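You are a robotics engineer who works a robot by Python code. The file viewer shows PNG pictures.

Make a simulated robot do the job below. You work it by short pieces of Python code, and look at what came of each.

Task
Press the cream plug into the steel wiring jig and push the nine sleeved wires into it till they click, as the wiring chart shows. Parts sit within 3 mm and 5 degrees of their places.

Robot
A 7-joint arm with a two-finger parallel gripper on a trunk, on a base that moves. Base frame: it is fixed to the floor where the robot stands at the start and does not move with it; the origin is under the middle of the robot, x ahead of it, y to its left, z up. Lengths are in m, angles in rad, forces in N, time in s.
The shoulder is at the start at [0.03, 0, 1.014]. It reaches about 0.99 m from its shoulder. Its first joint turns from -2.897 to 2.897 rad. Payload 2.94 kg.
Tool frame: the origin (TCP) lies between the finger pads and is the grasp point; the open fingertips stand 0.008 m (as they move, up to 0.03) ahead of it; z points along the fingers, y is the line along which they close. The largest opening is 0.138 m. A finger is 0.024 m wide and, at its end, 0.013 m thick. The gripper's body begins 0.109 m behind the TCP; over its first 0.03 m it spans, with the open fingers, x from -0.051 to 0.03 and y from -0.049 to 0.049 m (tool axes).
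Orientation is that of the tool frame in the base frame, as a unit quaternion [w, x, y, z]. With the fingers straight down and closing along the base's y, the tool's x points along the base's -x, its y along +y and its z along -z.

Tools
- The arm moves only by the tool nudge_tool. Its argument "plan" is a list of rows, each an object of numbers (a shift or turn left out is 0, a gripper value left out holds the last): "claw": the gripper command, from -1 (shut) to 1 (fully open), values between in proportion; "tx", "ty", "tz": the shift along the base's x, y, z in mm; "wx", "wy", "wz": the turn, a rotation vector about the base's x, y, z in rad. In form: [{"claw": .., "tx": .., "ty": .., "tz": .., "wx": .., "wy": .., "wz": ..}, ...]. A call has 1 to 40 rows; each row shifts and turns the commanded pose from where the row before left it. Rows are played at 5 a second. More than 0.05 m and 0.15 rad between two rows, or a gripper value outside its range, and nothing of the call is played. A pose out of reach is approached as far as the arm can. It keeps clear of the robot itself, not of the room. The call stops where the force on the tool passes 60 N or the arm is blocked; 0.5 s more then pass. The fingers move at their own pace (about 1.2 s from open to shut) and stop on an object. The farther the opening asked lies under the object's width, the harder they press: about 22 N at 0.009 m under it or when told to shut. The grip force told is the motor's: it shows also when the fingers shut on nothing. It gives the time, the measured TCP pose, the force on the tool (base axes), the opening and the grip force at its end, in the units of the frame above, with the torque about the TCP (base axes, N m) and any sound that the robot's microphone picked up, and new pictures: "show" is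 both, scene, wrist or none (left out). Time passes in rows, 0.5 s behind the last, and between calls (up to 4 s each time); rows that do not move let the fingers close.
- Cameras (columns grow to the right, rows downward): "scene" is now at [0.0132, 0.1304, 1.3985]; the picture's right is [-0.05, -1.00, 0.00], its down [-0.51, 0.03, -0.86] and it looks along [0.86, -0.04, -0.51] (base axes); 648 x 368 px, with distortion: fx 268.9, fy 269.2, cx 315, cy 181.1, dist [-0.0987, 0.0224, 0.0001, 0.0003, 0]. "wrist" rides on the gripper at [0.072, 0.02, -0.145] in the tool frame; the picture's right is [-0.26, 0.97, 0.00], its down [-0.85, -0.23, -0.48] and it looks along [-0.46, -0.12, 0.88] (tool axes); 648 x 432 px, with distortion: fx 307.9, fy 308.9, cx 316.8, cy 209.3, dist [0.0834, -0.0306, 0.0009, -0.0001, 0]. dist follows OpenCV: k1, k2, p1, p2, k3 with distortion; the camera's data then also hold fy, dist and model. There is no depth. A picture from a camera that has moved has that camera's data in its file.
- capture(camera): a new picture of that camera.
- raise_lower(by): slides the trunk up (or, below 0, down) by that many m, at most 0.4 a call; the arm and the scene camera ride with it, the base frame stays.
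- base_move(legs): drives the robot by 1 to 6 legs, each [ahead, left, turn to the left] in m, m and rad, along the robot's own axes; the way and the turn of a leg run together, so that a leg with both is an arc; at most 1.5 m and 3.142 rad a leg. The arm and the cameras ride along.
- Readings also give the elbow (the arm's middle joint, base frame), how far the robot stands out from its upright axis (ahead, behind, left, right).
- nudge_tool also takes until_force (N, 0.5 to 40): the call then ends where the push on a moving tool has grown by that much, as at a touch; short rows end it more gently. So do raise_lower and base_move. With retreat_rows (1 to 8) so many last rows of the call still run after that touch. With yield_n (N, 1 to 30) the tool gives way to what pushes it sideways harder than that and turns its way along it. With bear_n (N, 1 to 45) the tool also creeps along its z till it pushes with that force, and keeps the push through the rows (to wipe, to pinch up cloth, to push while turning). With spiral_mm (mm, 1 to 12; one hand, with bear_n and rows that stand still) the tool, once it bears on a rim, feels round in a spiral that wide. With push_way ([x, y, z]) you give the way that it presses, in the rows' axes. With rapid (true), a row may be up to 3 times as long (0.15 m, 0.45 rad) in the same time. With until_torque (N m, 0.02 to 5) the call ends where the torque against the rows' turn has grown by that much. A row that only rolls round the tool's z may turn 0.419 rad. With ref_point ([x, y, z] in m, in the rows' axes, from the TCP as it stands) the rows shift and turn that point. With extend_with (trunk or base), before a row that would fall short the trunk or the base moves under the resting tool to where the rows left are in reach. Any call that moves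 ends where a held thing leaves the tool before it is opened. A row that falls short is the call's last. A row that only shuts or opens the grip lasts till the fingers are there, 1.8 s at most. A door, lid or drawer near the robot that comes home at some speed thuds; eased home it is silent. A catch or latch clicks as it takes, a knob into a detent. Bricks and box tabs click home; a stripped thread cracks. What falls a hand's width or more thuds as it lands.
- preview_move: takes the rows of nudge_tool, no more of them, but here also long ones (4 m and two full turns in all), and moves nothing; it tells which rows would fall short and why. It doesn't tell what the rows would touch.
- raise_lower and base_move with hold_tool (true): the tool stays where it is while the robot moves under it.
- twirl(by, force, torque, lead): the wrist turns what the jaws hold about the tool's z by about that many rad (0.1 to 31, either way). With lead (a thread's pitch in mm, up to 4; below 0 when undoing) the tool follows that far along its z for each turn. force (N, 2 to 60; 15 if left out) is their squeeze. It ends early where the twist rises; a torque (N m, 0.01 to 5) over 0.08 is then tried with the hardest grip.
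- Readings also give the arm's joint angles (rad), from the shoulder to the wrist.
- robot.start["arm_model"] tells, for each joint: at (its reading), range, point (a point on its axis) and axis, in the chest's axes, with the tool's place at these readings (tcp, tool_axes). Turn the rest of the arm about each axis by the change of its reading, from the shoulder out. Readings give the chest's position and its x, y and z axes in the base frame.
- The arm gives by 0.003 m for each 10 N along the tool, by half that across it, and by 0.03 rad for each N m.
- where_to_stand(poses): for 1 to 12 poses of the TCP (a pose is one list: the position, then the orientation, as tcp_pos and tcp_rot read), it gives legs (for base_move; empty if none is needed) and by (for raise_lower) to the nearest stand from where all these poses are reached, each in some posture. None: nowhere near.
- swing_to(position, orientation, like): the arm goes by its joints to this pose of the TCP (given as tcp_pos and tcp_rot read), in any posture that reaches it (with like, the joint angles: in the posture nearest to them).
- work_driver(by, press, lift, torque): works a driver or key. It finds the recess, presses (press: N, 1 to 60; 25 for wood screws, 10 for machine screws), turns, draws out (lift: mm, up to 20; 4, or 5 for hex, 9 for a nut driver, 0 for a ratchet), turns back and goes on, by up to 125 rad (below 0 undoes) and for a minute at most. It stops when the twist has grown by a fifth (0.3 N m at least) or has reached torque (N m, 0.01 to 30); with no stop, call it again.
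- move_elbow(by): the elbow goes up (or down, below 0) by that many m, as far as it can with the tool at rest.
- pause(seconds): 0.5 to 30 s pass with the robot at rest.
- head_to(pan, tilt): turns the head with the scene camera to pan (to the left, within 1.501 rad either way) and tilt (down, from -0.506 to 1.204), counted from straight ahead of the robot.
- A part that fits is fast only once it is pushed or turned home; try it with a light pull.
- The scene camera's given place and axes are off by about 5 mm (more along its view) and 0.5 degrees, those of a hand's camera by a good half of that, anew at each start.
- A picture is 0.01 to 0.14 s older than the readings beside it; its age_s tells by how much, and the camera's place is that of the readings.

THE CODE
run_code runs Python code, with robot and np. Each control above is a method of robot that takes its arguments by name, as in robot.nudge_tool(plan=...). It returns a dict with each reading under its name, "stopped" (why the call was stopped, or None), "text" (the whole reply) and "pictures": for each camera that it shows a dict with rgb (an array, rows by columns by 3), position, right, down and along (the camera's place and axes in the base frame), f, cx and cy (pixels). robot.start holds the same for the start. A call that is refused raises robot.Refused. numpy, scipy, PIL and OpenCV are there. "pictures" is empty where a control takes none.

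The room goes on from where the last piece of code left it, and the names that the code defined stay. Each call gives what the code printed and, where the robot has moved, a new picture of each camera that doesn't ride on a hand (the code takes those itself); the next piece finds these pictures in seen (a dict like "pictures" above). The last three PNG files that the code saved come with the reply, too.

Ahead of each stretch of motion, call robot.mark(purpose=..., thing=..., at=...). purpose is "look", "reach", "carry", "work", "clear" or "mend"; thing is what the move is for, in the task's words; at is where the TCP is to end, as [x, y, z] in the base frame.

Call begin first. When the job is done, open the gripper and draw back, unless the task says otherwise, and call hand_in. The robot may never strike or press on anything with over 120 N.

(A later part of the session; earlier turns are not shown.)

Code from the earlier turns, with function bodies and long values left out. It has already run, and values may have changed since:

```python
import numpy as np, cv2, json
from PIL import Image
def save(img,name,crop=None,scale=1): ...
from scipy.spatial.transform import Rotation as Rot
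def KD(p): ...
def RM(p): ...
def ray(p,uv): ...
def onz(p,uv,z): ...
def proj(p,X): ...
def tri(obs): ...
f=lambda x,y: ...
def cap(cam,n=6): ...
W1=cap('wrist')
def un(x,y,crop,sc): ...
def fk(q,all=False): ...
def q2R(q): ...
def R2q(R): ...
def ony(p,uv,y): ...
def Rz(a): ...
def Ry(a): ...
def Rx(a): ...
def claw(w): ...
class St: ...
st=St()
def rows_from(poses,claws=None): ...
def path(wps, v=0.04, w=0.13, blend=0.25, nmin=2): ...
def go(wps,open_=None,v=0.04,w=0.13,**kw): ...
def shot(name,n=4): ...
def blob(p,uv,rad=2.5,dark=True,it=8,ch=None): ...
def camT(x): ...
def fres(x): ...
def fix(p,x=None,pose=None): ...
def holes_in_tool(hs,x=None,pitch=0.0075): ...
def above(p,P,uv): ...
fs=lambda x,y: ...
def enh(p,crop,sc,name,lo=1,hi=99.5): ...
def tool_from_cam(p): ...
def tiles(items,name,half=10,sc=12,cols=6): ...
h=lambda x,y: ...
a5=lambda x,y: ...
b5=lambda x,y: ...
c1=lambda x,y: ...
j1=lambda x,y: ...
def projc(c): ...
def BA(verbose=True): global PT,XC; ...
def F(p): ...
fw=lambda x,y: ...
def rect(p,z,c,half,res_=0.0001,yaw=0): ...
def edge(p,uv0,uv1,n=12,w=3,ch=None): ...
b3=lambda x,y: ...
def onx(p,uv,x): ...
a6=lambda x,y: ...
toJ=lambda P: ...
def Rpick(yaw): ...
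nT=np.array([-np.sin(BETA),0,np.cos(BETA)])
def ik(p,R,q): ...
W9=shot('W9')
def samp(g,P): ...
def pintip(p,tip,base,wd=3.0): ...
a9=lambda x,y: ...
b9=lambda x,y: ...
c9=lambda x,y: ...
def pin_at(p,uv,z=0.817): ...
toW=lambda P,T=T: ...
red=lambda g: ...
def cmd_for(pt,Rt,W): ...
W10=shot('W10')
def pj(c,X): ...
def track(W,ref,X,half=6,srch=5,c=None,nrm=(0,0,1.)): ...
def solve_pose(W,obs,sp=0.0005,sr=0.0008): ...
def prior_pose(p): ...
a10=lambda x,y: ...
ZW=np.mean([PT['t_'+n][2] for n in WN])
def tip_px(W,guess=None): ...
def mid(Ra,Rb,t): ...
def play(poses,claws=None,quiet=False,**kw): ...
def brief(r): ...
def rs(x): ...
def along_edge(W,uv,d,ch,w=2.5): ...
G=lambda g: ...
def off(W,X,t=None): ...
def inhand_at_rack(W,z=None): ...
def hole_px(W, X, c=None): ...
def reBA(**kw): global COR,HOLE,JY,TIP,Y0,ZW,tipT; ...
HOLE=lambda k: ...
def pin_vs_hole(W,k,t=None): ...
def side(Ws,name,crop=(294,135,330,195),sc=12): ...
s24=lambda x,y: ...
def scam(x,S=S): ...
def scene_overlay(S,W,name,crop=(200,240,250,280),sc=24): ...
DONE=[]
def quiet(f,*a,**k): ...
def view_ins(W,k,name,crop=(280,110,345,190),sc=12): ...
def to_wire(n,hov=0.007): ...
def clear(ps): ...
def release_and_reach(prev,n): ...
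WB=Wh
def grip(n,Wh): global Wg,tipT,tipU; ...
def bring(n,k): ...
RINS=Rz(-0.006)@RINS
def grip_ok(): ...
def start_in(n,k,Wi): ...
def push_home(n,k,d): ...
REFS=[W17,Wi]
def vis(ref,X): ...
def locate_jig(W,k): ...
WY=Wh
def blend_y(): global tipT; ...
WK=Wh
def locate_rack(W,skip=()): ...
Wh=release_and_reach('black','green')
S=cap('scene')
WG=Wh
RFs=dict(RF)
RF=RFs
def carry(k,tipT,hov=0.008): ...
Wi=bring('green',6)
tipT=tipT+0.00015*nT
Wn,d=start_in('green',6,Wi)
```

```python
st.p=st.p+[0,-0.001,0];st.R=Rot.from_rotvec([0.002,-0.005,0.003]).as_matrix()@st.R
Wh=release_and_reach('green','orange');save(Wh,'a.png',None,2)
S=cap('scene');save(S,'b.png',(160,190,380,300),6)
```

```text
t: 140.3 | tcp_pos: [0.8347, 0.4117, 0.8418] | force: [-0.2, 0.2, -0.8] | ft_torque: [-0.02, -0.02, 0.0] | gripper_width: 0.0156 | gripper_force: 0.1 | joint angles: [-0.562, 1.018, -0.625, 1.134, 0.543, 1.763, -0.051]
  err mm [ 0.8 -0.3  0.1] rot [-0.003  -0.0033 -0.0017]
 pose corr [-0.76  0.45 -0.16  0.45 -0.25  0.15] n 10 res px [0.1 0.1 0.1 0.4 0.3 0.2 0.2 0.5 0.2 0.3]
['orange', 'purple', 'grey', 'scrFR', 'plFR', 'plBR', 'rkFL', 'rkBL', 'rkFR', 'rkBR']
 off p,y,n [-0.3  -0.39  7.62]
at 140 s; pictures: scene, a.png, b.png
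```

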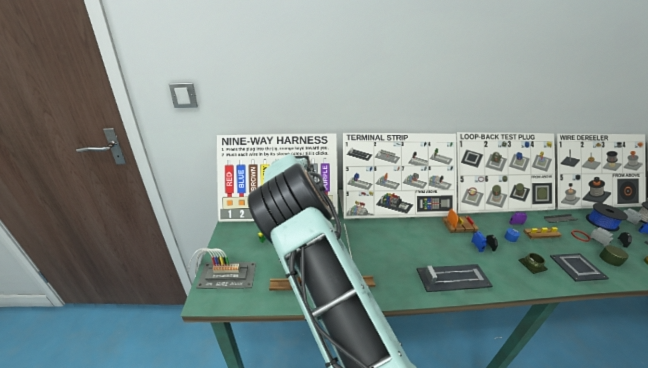

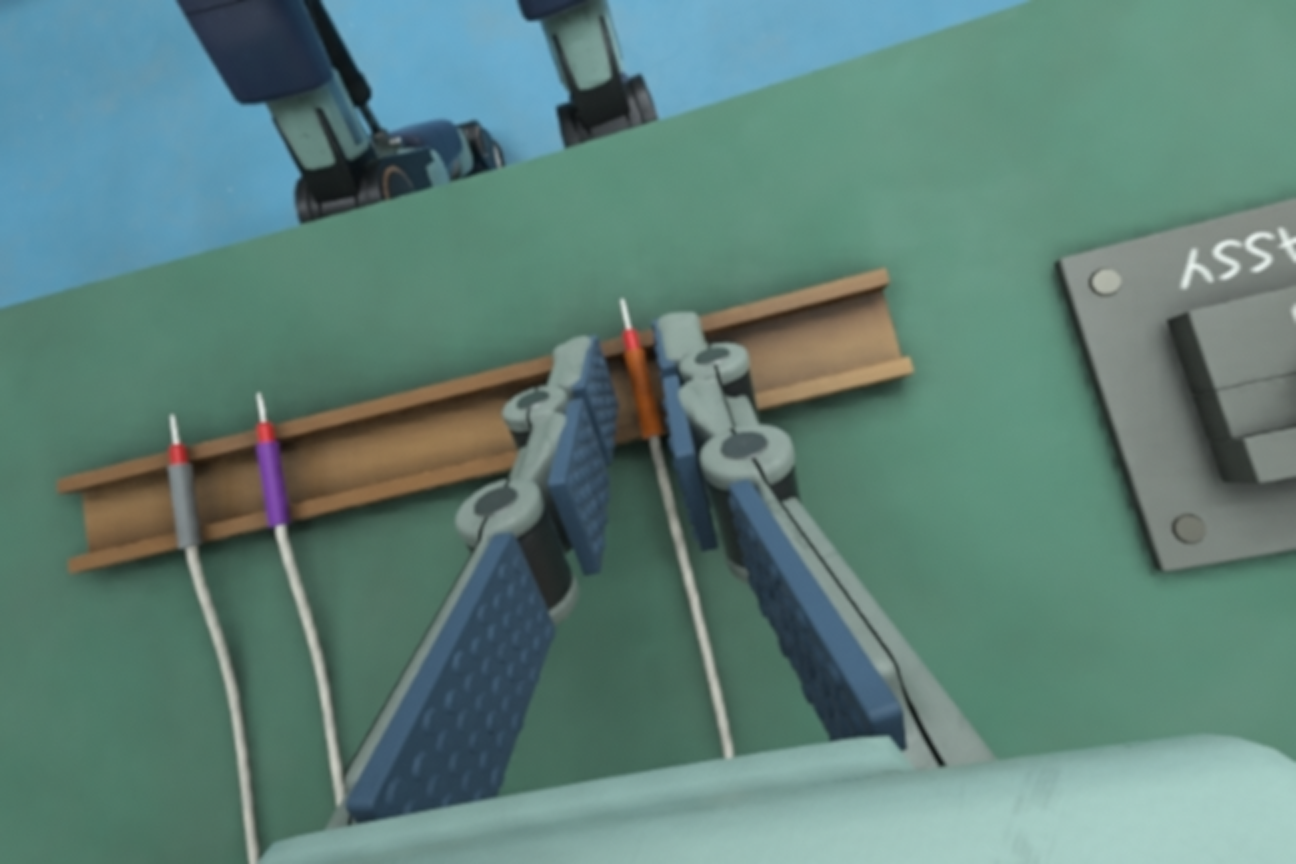

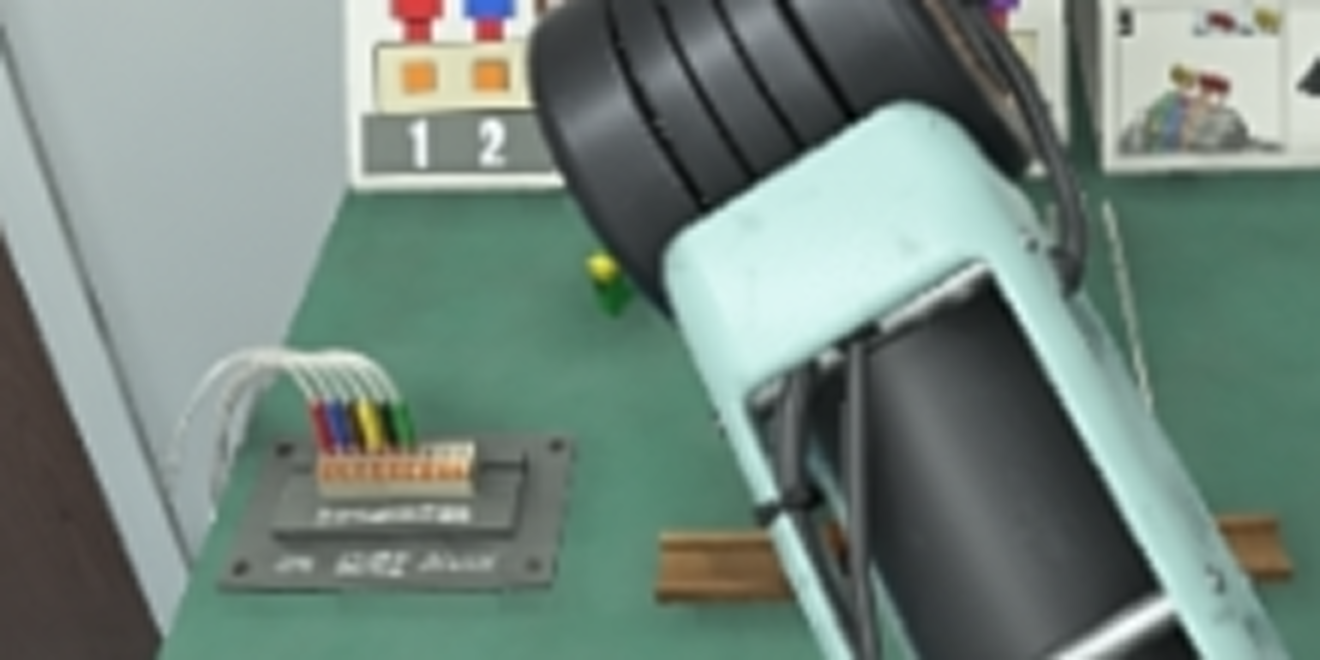

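```python
grip('orange',Wh)
assert grip_ok()
tipT=tipT+[0,0.0001,0];blend_y()
Wi=bring('orange',7)
```

```text
t: 141.4 | tcp_pos: [0.8342, 0.4124, 0.8338] | force: [0.3, 1.0, -0.2] | mean force: [0.2, -0.17, -0.24] | ft_torque: [-0.01, 0.01, 0.02] | gripper_width: 0.0059 | gripper_force: 21.5 | joint angles: [-0.56, 1.028, -0.62, 1.138, 0.543, 1.749, -0.052]
  err mm [-0.1  0.8 -0.1] rot [-0.0043 -0.0071 -0.0037]
 pose corr [-0.29 -0.75  0.56  0.03 -0.24 -0.07] n 9 res px [0.  0.1 0.3 0.4 0.3 0.1 0.6 0.2 0.4]
['purple', 'grey', 'scrFR', 'plFR', 'plBR', 'rkFL', 'rkBL', 'rkFR', 'rkBR']
 off p,y,n [-0.06 -0.08 -0.38]
 tip px [308.53 144.53] off p,y,n [-0.03 -0.19 -0.38] by parallax n -1.64
21 every row is in reach
t: 146.1 | tcp_pos: [0.8752, 0.5711, 0.8788] | force: [0.1, 0.0, -0.4] | ft_torque: [-0.01, 0.0, -0.01] | gripper_width: 0.0059 | gripper_force: 20.9 | joint angles: [-0.367, 0.674, -0.237, 1.778, 1.379, 1.121, -2.323]
  err mm [-0.7 -2.   0.5] rot [ 0.0085  0.0013 -0.0012]
 pose corr [ 0.3   0.58 -0.06 -0.15 -0.09 -0.2 ] n 14 res px [0.1 0.1 0.  0.  0.  0.1 0.1 0.  0.  0.1 0.1 0.  0.3 0. ]
['d1', 'd2', 'd5', 'd7', 'd9', 'lW', 'lR', 'lE', 'lA', 'lS', 'lY', 'scrBR', 'plBR']
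 pin-hole (away,left,up) mm [ 0.19 -1.35  8.91] axis [-0.001  0.007 -1.   ]
at 147 s; pictures: scene, a.png, c.png, b.png
```

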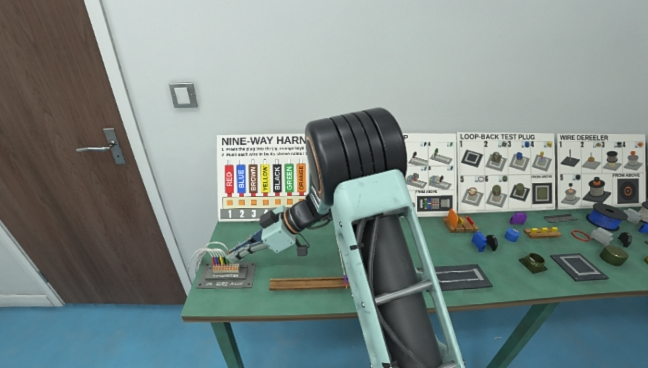

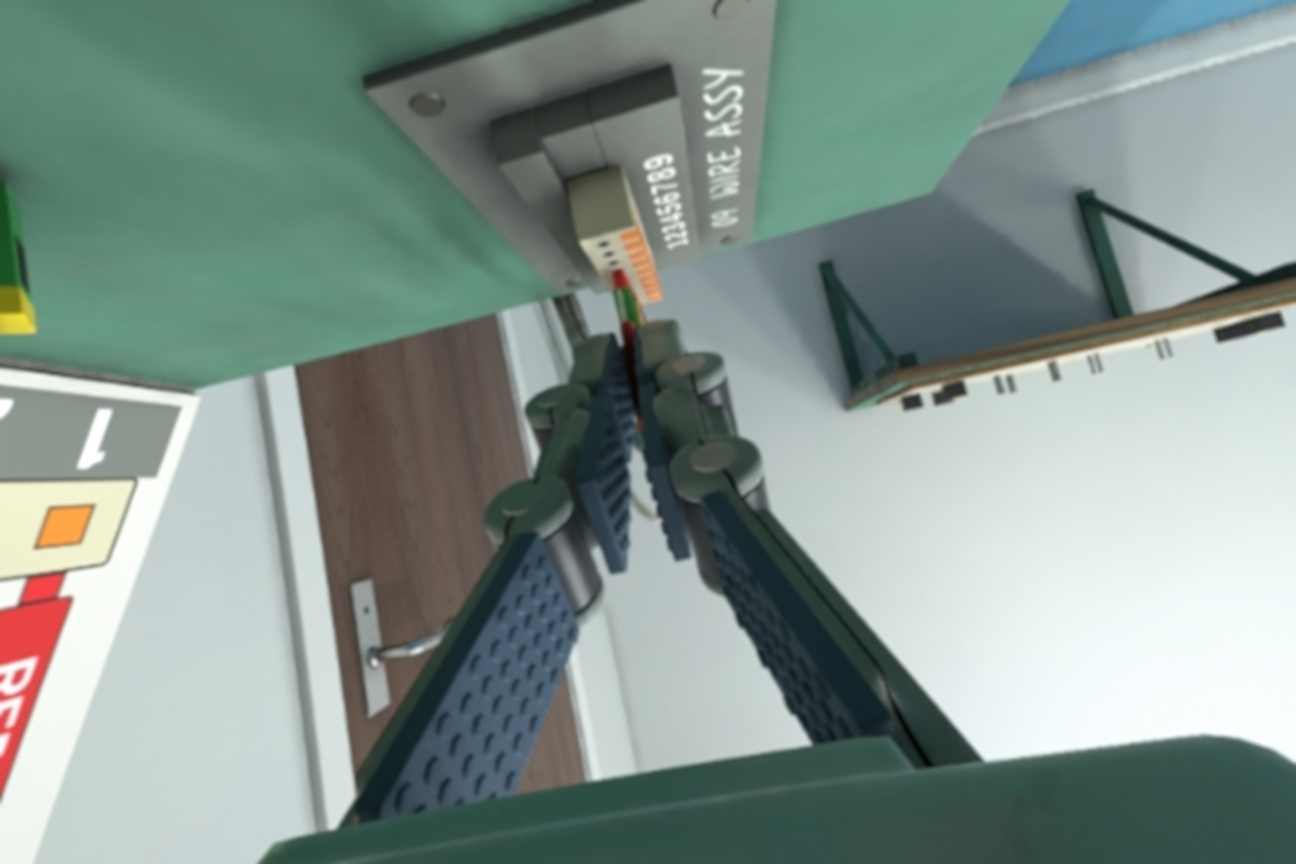

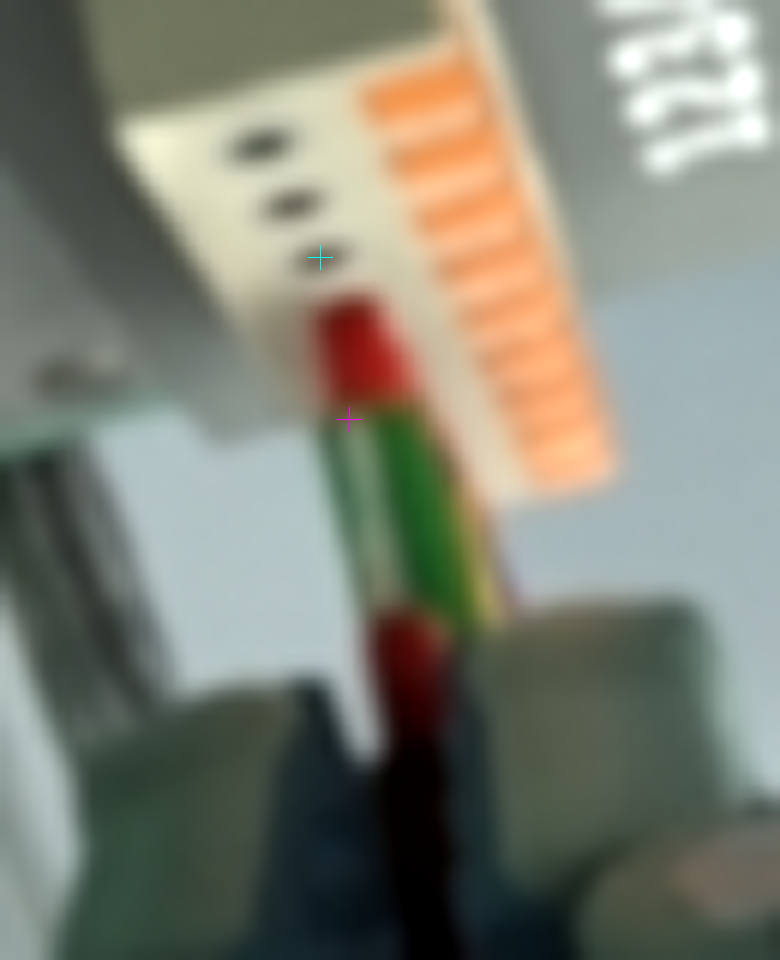

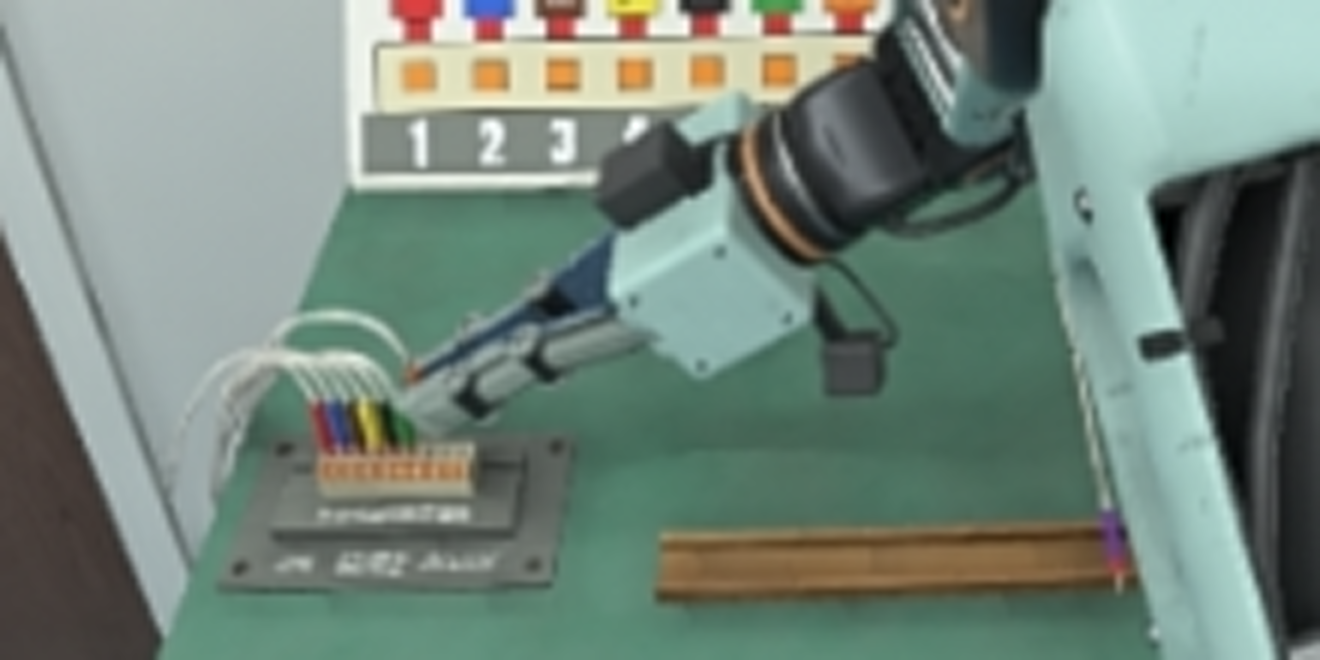

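```python
Wn,d=start_in('orange',7,Wi)
if d[2]<-0.0018: push_home('orange',7,d)
```

```text
pin-hole (away,left,up) mm [-0.83  1.79  0.38] axis [-0.002  0.007 -1.   ]
t: 148.9 | tcp_pos: [0.8757, 0.5728, 0.8675] | force: [0.6, 0.1, 2.8] | ft_torque: [0.06, -0.03, 0.0] | gripper_width: 0.0059 | gripper_force: 20.3 | joint angles: [-0.361, 0.696, -0.227, 1.778, 1.393, 1.112, -2.349]
  err mm [-0.7 -0.4  1.3] rot [ 0.0098  0.     -0.0018]
 pin-hole (away,left,up) mm [ 0.07 -0.21 -3.07] axis [-0.     0.009 -1.   ]
t: 150.3 | tcp_pos: [0.8762, 0.5734, 0.8592] | force: [-2.4, -2.8, 5.4] | ft_torque: [0.07, 0.07, 0.06] | gripper_width: 0.0059 | gripper_force: 20.9 | joint angles: [-0.354, 0.716, -0.222, 1.773, 1.4, 1.114, -2.363] | heard: snap
  err mm [-0.2  0.2  2.7] rot [0.0105 0.0019 0.0007]
 pin-hole (away,left,up) mm [  0.07  -0.23 -10.39] axis [-0.003  0.012 -1.   ]
NOT CONFIRMED
at 150 s; pictures: scene, a.png, b.png
```

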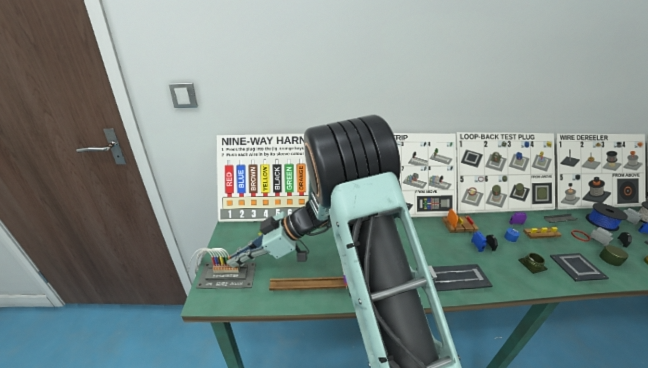

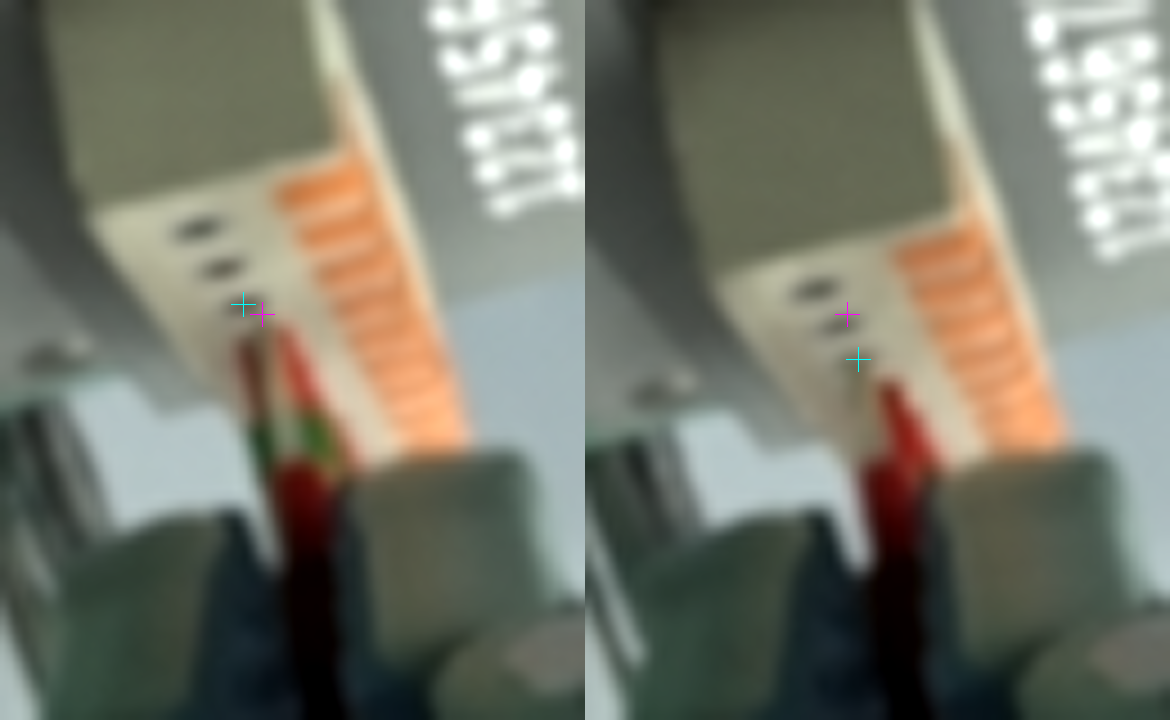

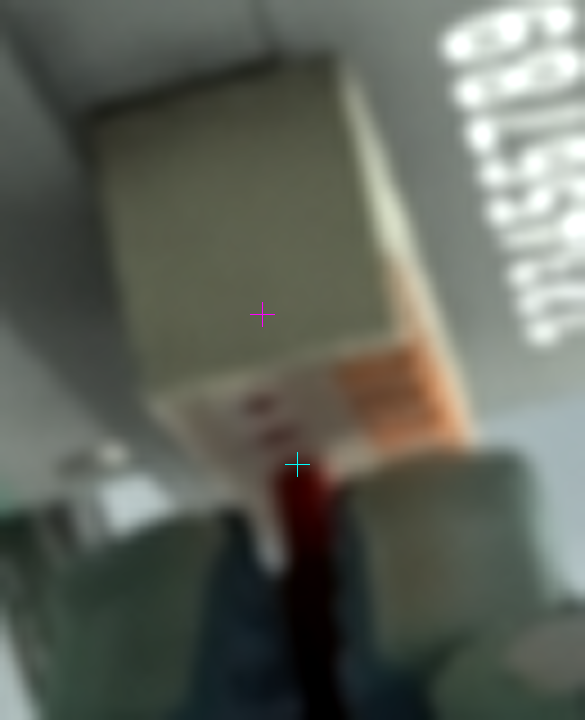

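```python
def pull_check(n,k,d):
    up=0.0018+max(0,st.r['force'][2])*0.00045;p=st.p+[0,0,up]
    r=play([(st.p+[0,0,up*0.55],st.R),(p,st.R),(p,st.R),(p,st.R)])
    W=shot('pull_'+n);quiet(locate_jig,W,k);d2=pin_vs_hole(W,k);view_ins(W,k,'b.png',sc=9)
    ok=r['mean force'][2]<-1.2 and d2[2]-d[2]<0.0004;print('HOLDS' if ok else 'NOT CONFIRMED')
    if ok: DONE.append(n)
    return ok
r=play([(st.p-[0,0,0.0012],st.R),(st.p-[0,0,0.0024],st.R)])
W=shot('x');quiet(locate_jig,W,7);d=pin_vs_hole(W,7)
if d[2]<-0.0107: pull_check('orange',7,d)
```

```text
t: 150.7 | tcp_pos: [0.876, 0.5729, 0.8596] | force: [-2.1, -1.6, 9.4] | ft_torque: [0.18, 0.05, 0.07] | gripper_width: 0.0059 | gripper_force: 21.0 | joint angles: [-0.353, 0.717, -0.22, 1.777, 1.405, 1.114, -2.372]
  err mm [-0.4 -0.3  5.5] rot [ 0.0173 -0.0002  0.0014]
 pin-hole (away,left,up) mm [  0.07  -0.2  -11.08] axis [-0.001  0.015 -1.   ]
t: 151.6 | tcp_pos: [0.876, 0.5733, 0.86] | force: [0.5, -1.4, -2.1] | mean force: [-0.43, -1.39, -1.86] | ft_torque: [-0.13, 0.02, 0.03] | gripper_width: 0.0059 | gripper_force: 20.8 | joint angles: [-0.36, 0.709, -0.222, 1.778, 1.395, 1.103, -2.358]
  err mm [-0.4  0.1 -0.1] rot [ 0.0022  0.0015 -0.0012]
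 pin-hole (away,left,up) mm [  0.04  -0.07 -11.1 ] axis [-0.003  0.002 -1.   ]
HOLDS
at 152 s; pictures: scene, b.png
```

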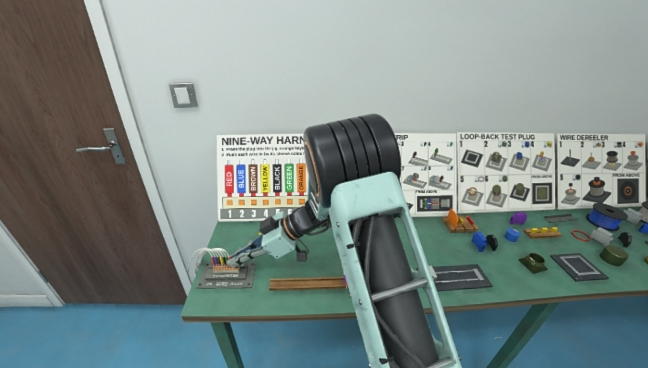

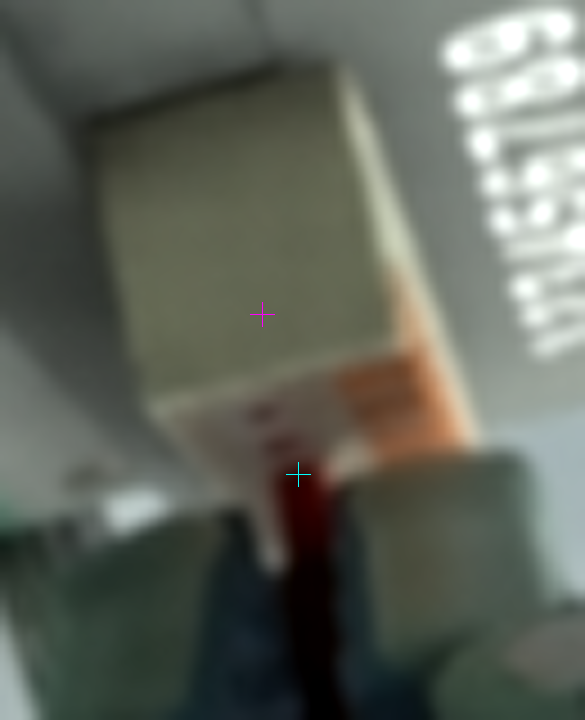

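```python
Wh=release_and_reach('orange','grey');save(Wh,'a.png',None,2)
S=cap('scene');save(S,'b.png',(160,190,380,300),6)
```

```text
t: 156.7 | tcp_pos: [0.8265, 0.2585, 0.8413] | force: [-0.6, -0.2, -0.5] | ft_torque: [-0.01, -0.02, -0.01] | gripper_width: 0.016 | gripper_force: 0.0 | joint angles: [-0.435, 1.033, -0.819, 1.244, 0.515, 1.73, -0.391]
  err mm [ 0.7  1.3 -0.4] rot [ 0.0026 -0.0054  0.0028]
 pose corr [-0.46 -0.75  0.62 -0.32 -0.05 -0.18] n 6 res px [0.  0.  0.6 0.3 0.5 0.3]
['purple', 'grey', 'ts1', 'ts3', 'ts4', 'rkFR']
 off p,y,n [-0.4  -1.15  7.1 ]
at 157 s; pictures: scene, a.png, b.png
```

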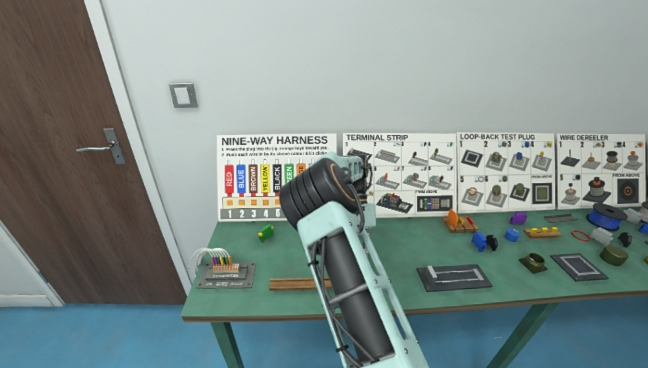

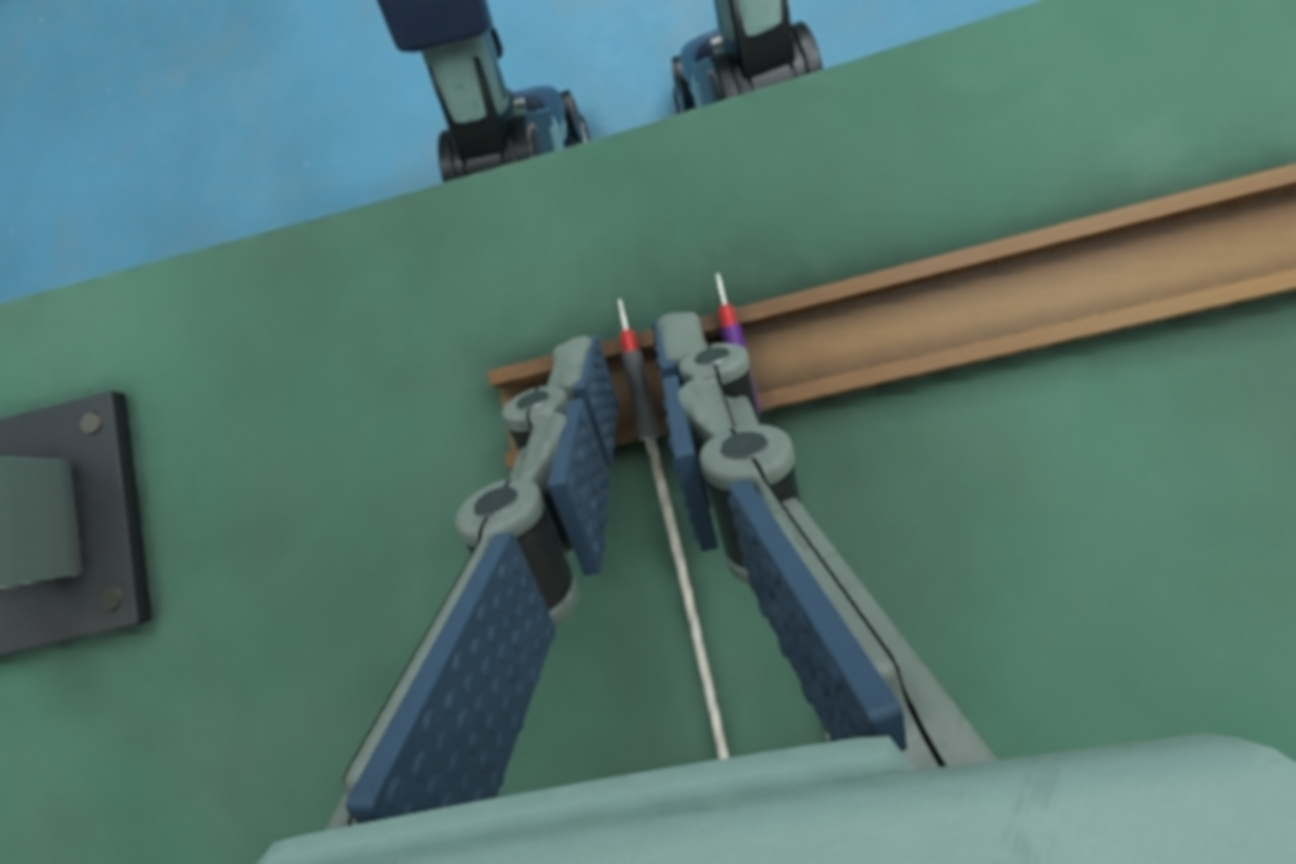

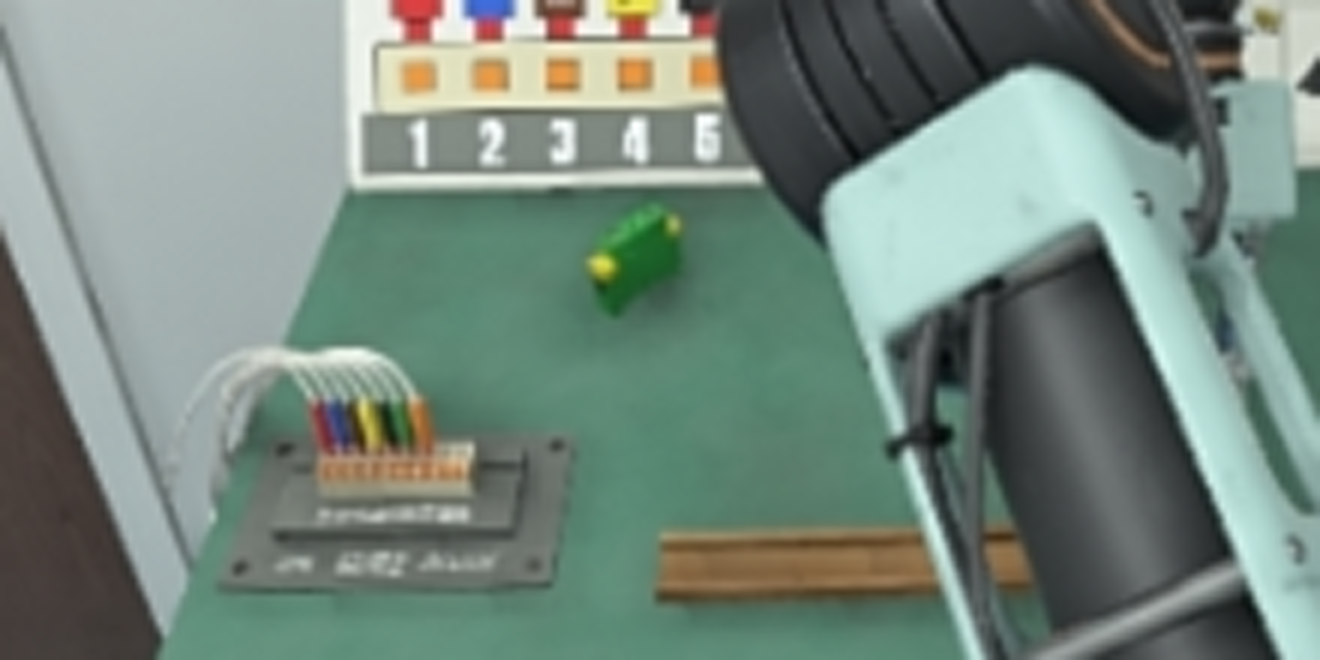

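```python
for n in ['ts1','ts2','ts3','ts4']:
    u=pj(F(WK),PT[n])[0];ob=[(F(WK),u)]
    for W in (W1,Wh):
        uu,sc=track(W,WK,PT[n],5,3);print(n,W['name'],round(float(sc),3),None if uu is None else (uu-pj(F(W),PT[n])[0]).round(2), None if uu is None else ((tri([(F(WK),u),(F(W),uu)])[0]-PT[n])*1e3).round(2))
ZT=np.mean([PT['end%d'%i][2] for i in range(8)])-0.0015;print(ZT,PT['ts3'][2],PT['plBR'][2])
Image.fromarray(np.hstack([enh(WK,(70,175,115,220),14,None),enh(Wh,(30,185,75,230),14,None)])).save('a.png')
```

```text
ts1 W1 0.878 [1.31 1.57] [1.4  2.51 3.26]
ts1 hov_grey 0.966 [-0.56 -0.14] [0.77 2.02 2.24]
ts2 W1 0.664 [0.45 0.92] [0.39 1.29 1.91]
ts2 hov_grey 0.881 [-0.35 -0.57] [-0.11  1.29  1.38]
ts3 W1 0.93 [-1.07 -0.19] [-0.51 -1.52 -1.4 ]
ts3 hov_grey 0.99 [ 0.03 -0.06] [-0.14 -0.26 -0.29]
ts4 W1 0.864 [-1.79 -1.14] [-0.28 -4.1  -4.92]
ts4 hov_grey 0.983 [0.08 0.2 ] [ 0.06 -0.27 -0.3 ]
0.8015806112846658 0.8045389384278889 0.804393176227819
at 157 s; pictures: a.png
```

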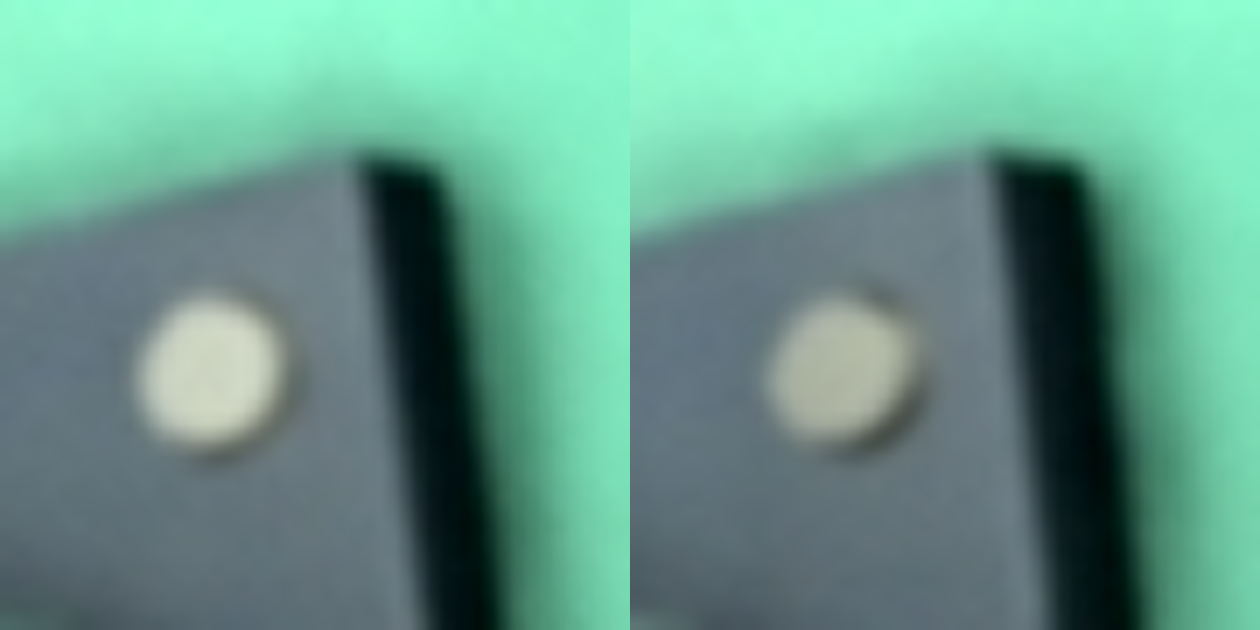

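```python
for n,dz in dict(ts1=0.0018,ts2=0.0018,ts3=-0.0006,ts4=-0.0006).items(): PT[n]=onz(F(WK),pj(F(WK),PT[n])[0],PT[n][2]+dz)
locate_rack(Wh);off(Wh,PT['t_grey']);WGr=Wh
for n in ['ts1','ts2','ts3','ts4','rkFR']: RF[n]=RF[n]+[WGr]
grip('grey',Wh)
assert grip_ok()
tipT=tipT+[0,0.0001,0];blend_y()
st.p=st.p+[0,0.0005,0]
Wi=bring('grey',8)
```

```text
pose corr [-0.46 -0.75  0.61 -0.36 -0.02 -0.16] n 6 res px [0.  0.  0.3 0.2 0.4 0.3]
['purple', 'grey', 'ts1', 'ts3', 'ts4', 'rkFR']
 off p,y,n [-0.4  -1.15  7.09]
t: 157.9 | tcp_pos: [0.8261, 0.2574, 0.8342] | force: [-0.5, 0.8, 0.2] | mean force: [-0.11, -0.22, 0.17] | ft_torque: [0.0, -0.05, -0.01] | gripper_width: 0.006 | gripper_force: 20.7 | joint angles: [-0.435, 1.044, -0.815, 1.246, 0.515, 1.716, -0.387]
  err mm [-0.2  1.4 -0.2] rot [-0.0024 -0.0096  0.0059]
 pose corr [-0.81 -0.52  0.08 -0.35  0.07  0.11] n 6 res px [0.1 0.  0.1 0.1 0.  1.1]
['purple', 'ts1', 'ts3', 'ts4', 'rkFR', 'rkBR']
 off p,y,n [-0.39  0.31 -0.29]
 tip px [308.64 145.48] off p,y,n [-0.58 -0.26 -0.29] by parallax n -2.22
21 every row is in reach
t: 162.5 | tcp_pos: [0.8762, 0.5668, 0.8772] | force: [0.4, 0.0, -0.3] | ft_torque: [0.02, -0.01, -0.03] | gripper_width: 0.006 | gripper_force: 20.9 | joint angles: [-0.417, 0.686, -0.319, 1.78, 1.405, 1.171, -2.339]
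  err mm [ 0.8  1.4 -0.5] rot [0.0047 0.0001 0.0014]
 pose corr [-0.6  -0.34  0.5   0.34  0.17  0.14] n 13 res px [0.1 0.1 0.  0.  0.  0.1 0.1 0.1 0.  0.  0.1 0.3 0.2]
['d1', 'd2', 'd5', 'd7', 'd9', 'lW', 'lR', 'lE', 'lA', 'lS', 'lY', 'scrBR', 'plBR']
 pin-hole (away,left,up) mm [ 0.14 -0.01  8.01] axis [-0.001  0.005 -1.   ]
at 163 s; pictures: scene, a.png, c.png, b.png
```

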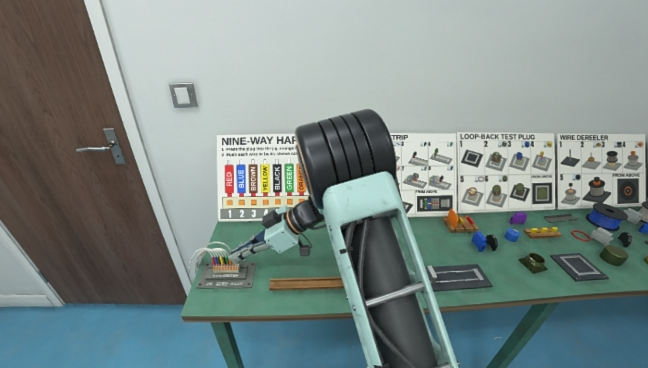

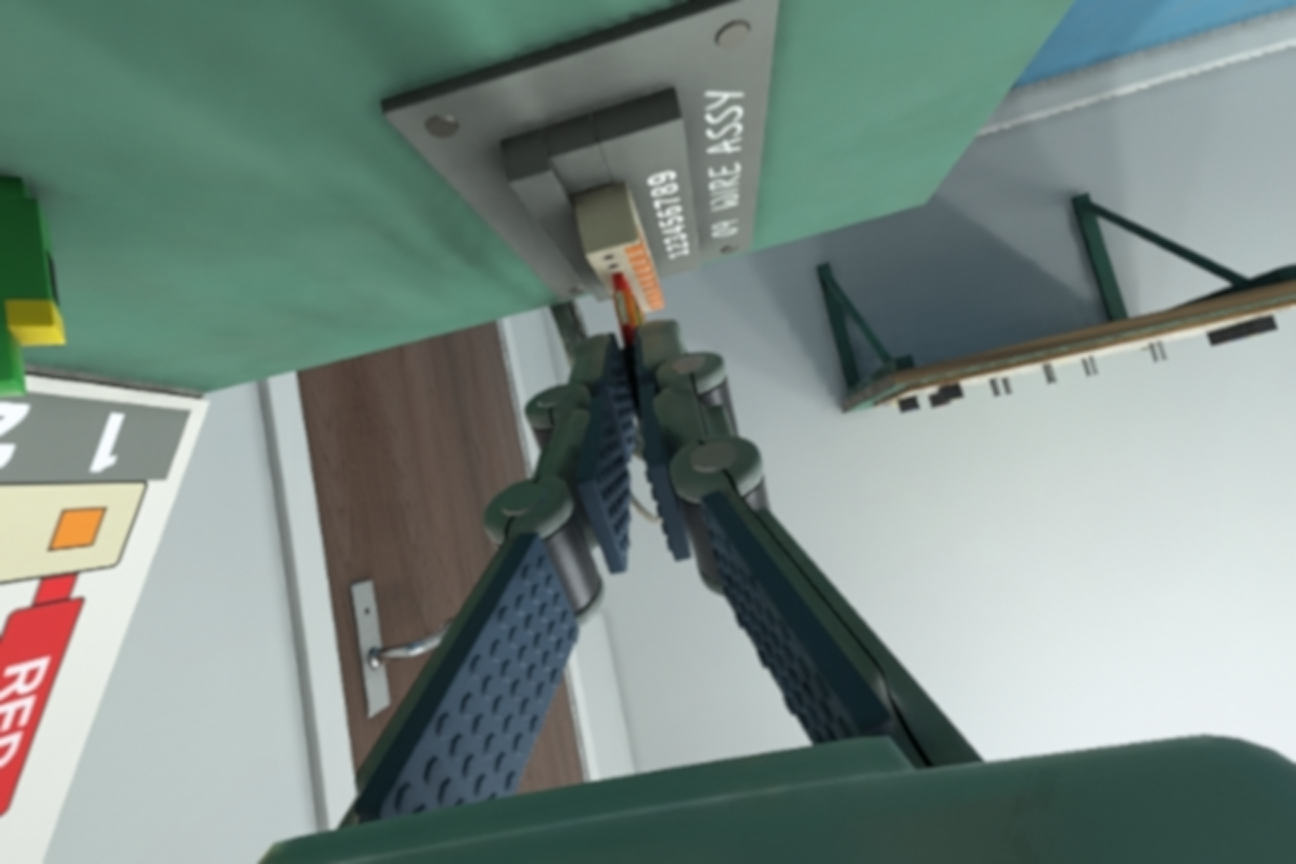

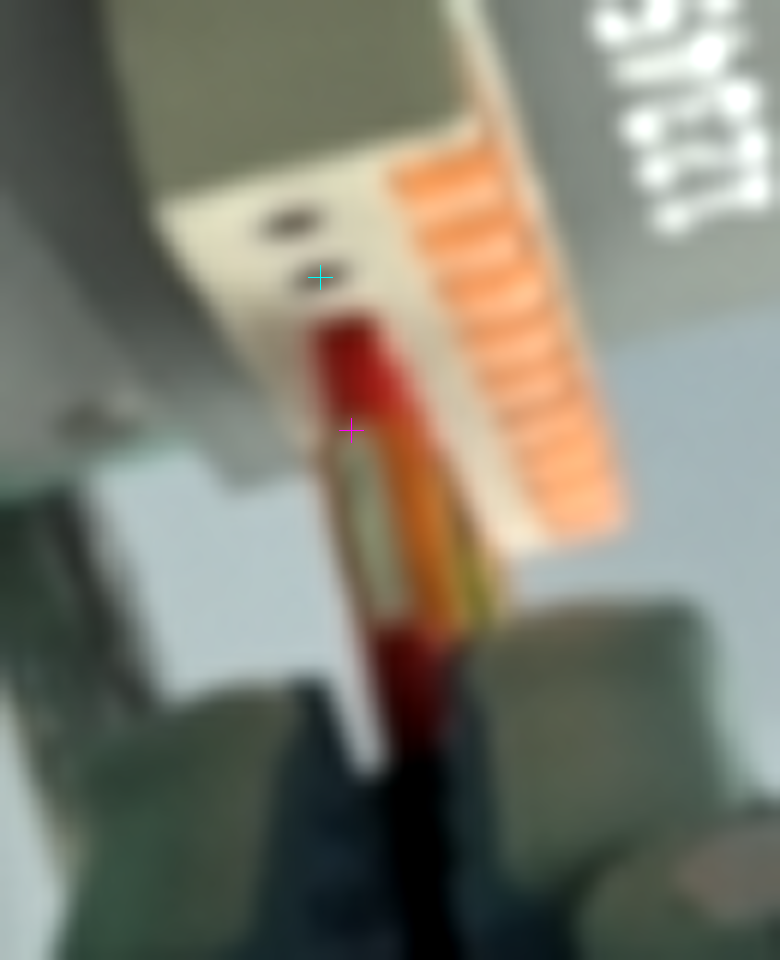

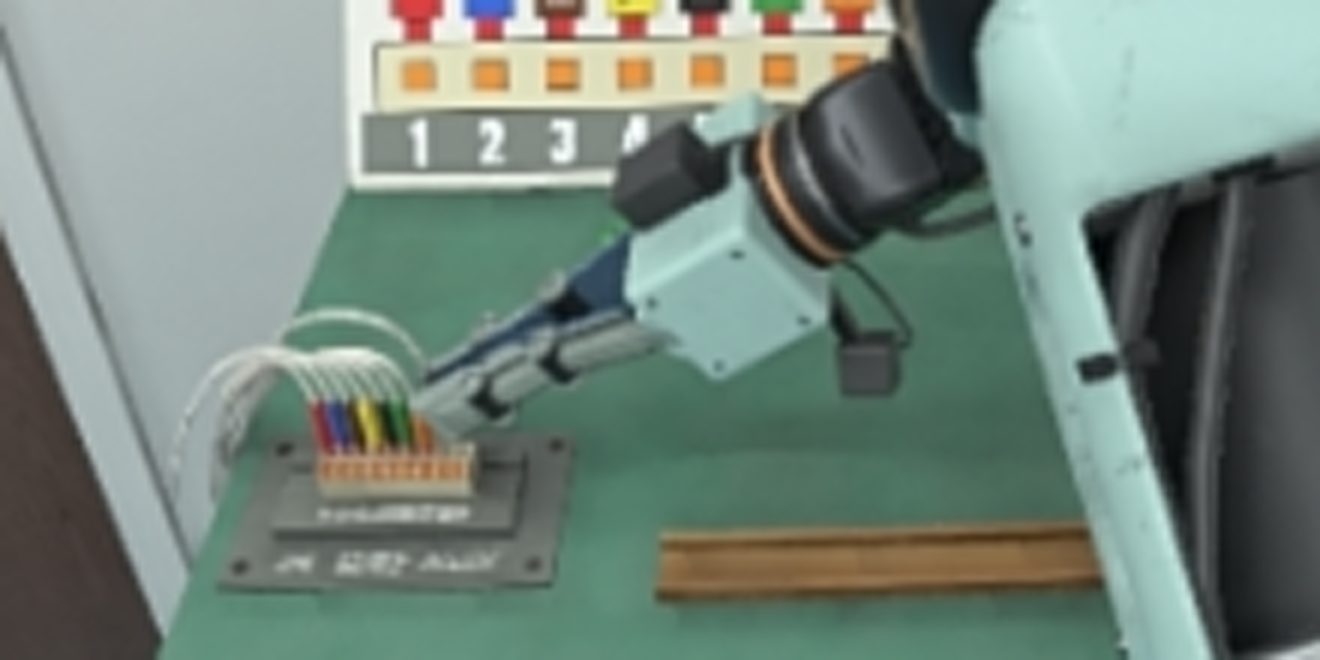

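```python
def push_home(n,k,d):
    fz=max(0,st.r['force'][2]) if st.r['stopped'] is None and st.r['force'][2]>1.3 else 0
    dz=0.0112+d[2]+0.0038-fz*0.0005;m=int(np.ceil(dz/0.002))
    r=play([(st.p-[0,0,dz*i/m],st.R) for i in range(1,m+1)],until_force=13)
    W=shot('home_'+n);quiet(locate_jig,W,k);d=pin_vs_hole(W,k);view_ins(W,k,'b.png',sc=9)
    if ('snap' in r['text'] or 'click' in r['text']) and d[2]<-0.0107: return pull_check(n,k,d)
    print('NOT CONFIRMED')
REFS.append(Wi)
Wn,d=start_in('grey',8,Wi)
if d[2]<-0.0018: push_home('grey',8,d)
```

```text
pin-hole (away,left,up) mm [-0.01 -1.19  1.31] axis [-0.002  0.003 -1.   ]
t: 164.8 | tcp_pos: [0.8754, 0.5651, 0.8672] | force: [0.6, -0.6, 3.1] | ft_torque: [0.08, -0.03, -0.02] | gripper_width: 0.006 | gripper_force: 20.9 | joint angles: [-0.408, 0.705, -0.309, 1.787, 1.422, 1.161, -2.37]
  err mm [ 0.1 -1.1  1.6] rot [ 0.0084 -0.0038  0.0025]
 pin-hole (away,left,up) mm [-0.01 -0.04 -3.04] axis [ 0.003  0.008 -1.   ]
t: 166.5 | tcp_pos: [0.876, 0.5663, 0.8593] | force: [-0.1, -1.2, 7.9] | ft_torque: [0.13, 0.01, 0.01] | gripper_width: 0.006 | gripper_force: 21.2 | joint angles: [-0.401, 0.723, -0.302, 1.785, 1.435, 1.161, -2.389] | heard: snap
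  err mm [0.7 0.1 4.1] rot [ 0.0128 -0.0045  0.0006]
 pin-hole (away,left,up) mm [  0.    -0.29 -10.99] axis [ 0.003  0.012 -1.   ]
t: 167.4 | tcp_pos: [0.8759, 0.5667, 0.8596] | force: [2.2, -1.3, -4.8] | mean force: [1.46, -1.67, -4.12] | ft_torque: [-0.15, -0.03, -0.02] | gripper_width: 0.006 | gripper_force: 20.9 | joint angles: [-0.408, 0.712, -0.305, 1.791, 1.426, 1.148, -2.379]
  err mm [ 0.6  0.5 -1. ] rot [ 0.0021 -0.0035 -0.0038]
 pin-hole (away,left,up) mm [ -0.06  -0.16 -10.99] axis [ 0.003 -0.    -1.   ]
HOLDS
at 167 s; pictures: scene, a.png, b.png
```

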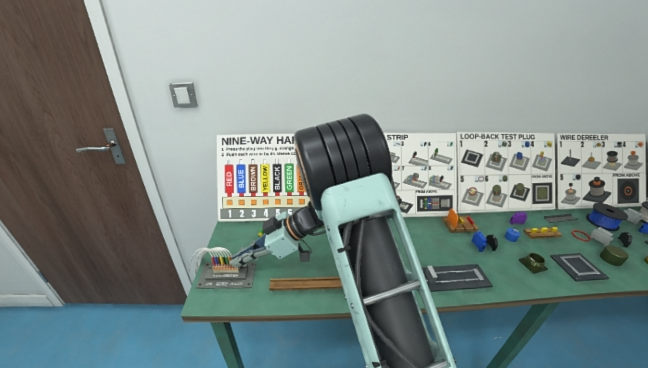

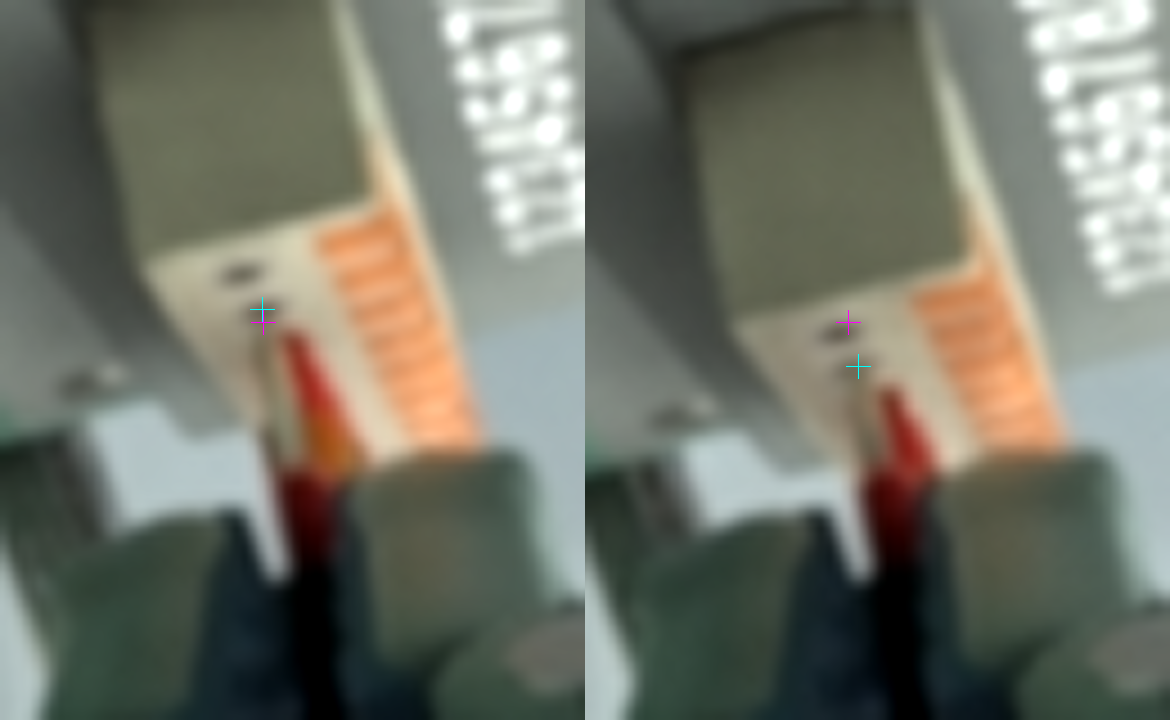

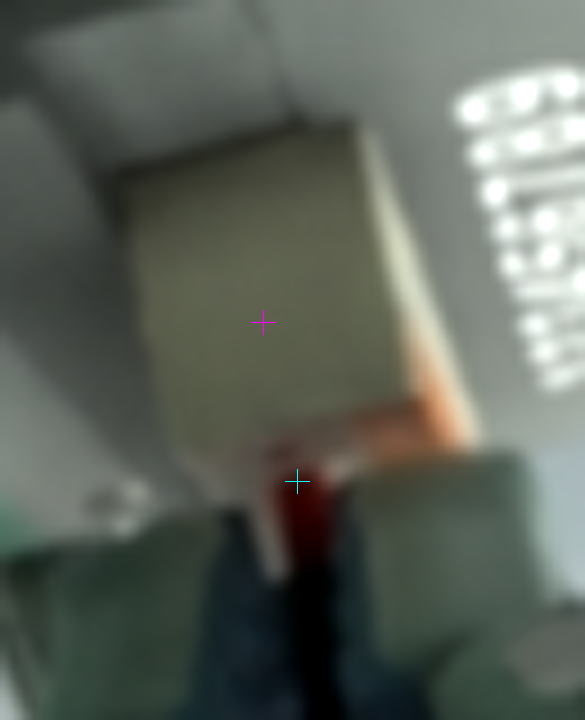

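```python
Wh=release_and_reach('grey','purple');save(Wh,'a.png',None,2)
S=cap('scene');save(S,'b.png',(160,190,380,300),6)
```

```text
t: 173.3 | tcp_pos: [0.8256, 0.2871, 0.8417] | force: [-0.2, -0.5, -0.3] | ft_torque: [-0.03, 0.03, 0.0] | gripper_width: 0.0159 | gripper_force: 0.0 | joint angles: [-0.504, 1.045, -0.86, 1.25, 0.564, 1.747, -0.37]
  err mm [-1.9 -1.   0. ] rot [-0.0006 -0.0053  0.0059]
 pose corr [ 0.11  0.12  0.39 -0.56  0.1  -0.26] n 6 res px [0.1 0.1 0.2 0.1 0.3 0.7]
['purple', 'ts1', 'ts3', 'ts4', 'rkFR', 'rkBR']
 off p,y,n [-1.85  1.52  7.65]
at 173 s; pictures: scene, a.png, b.png
```

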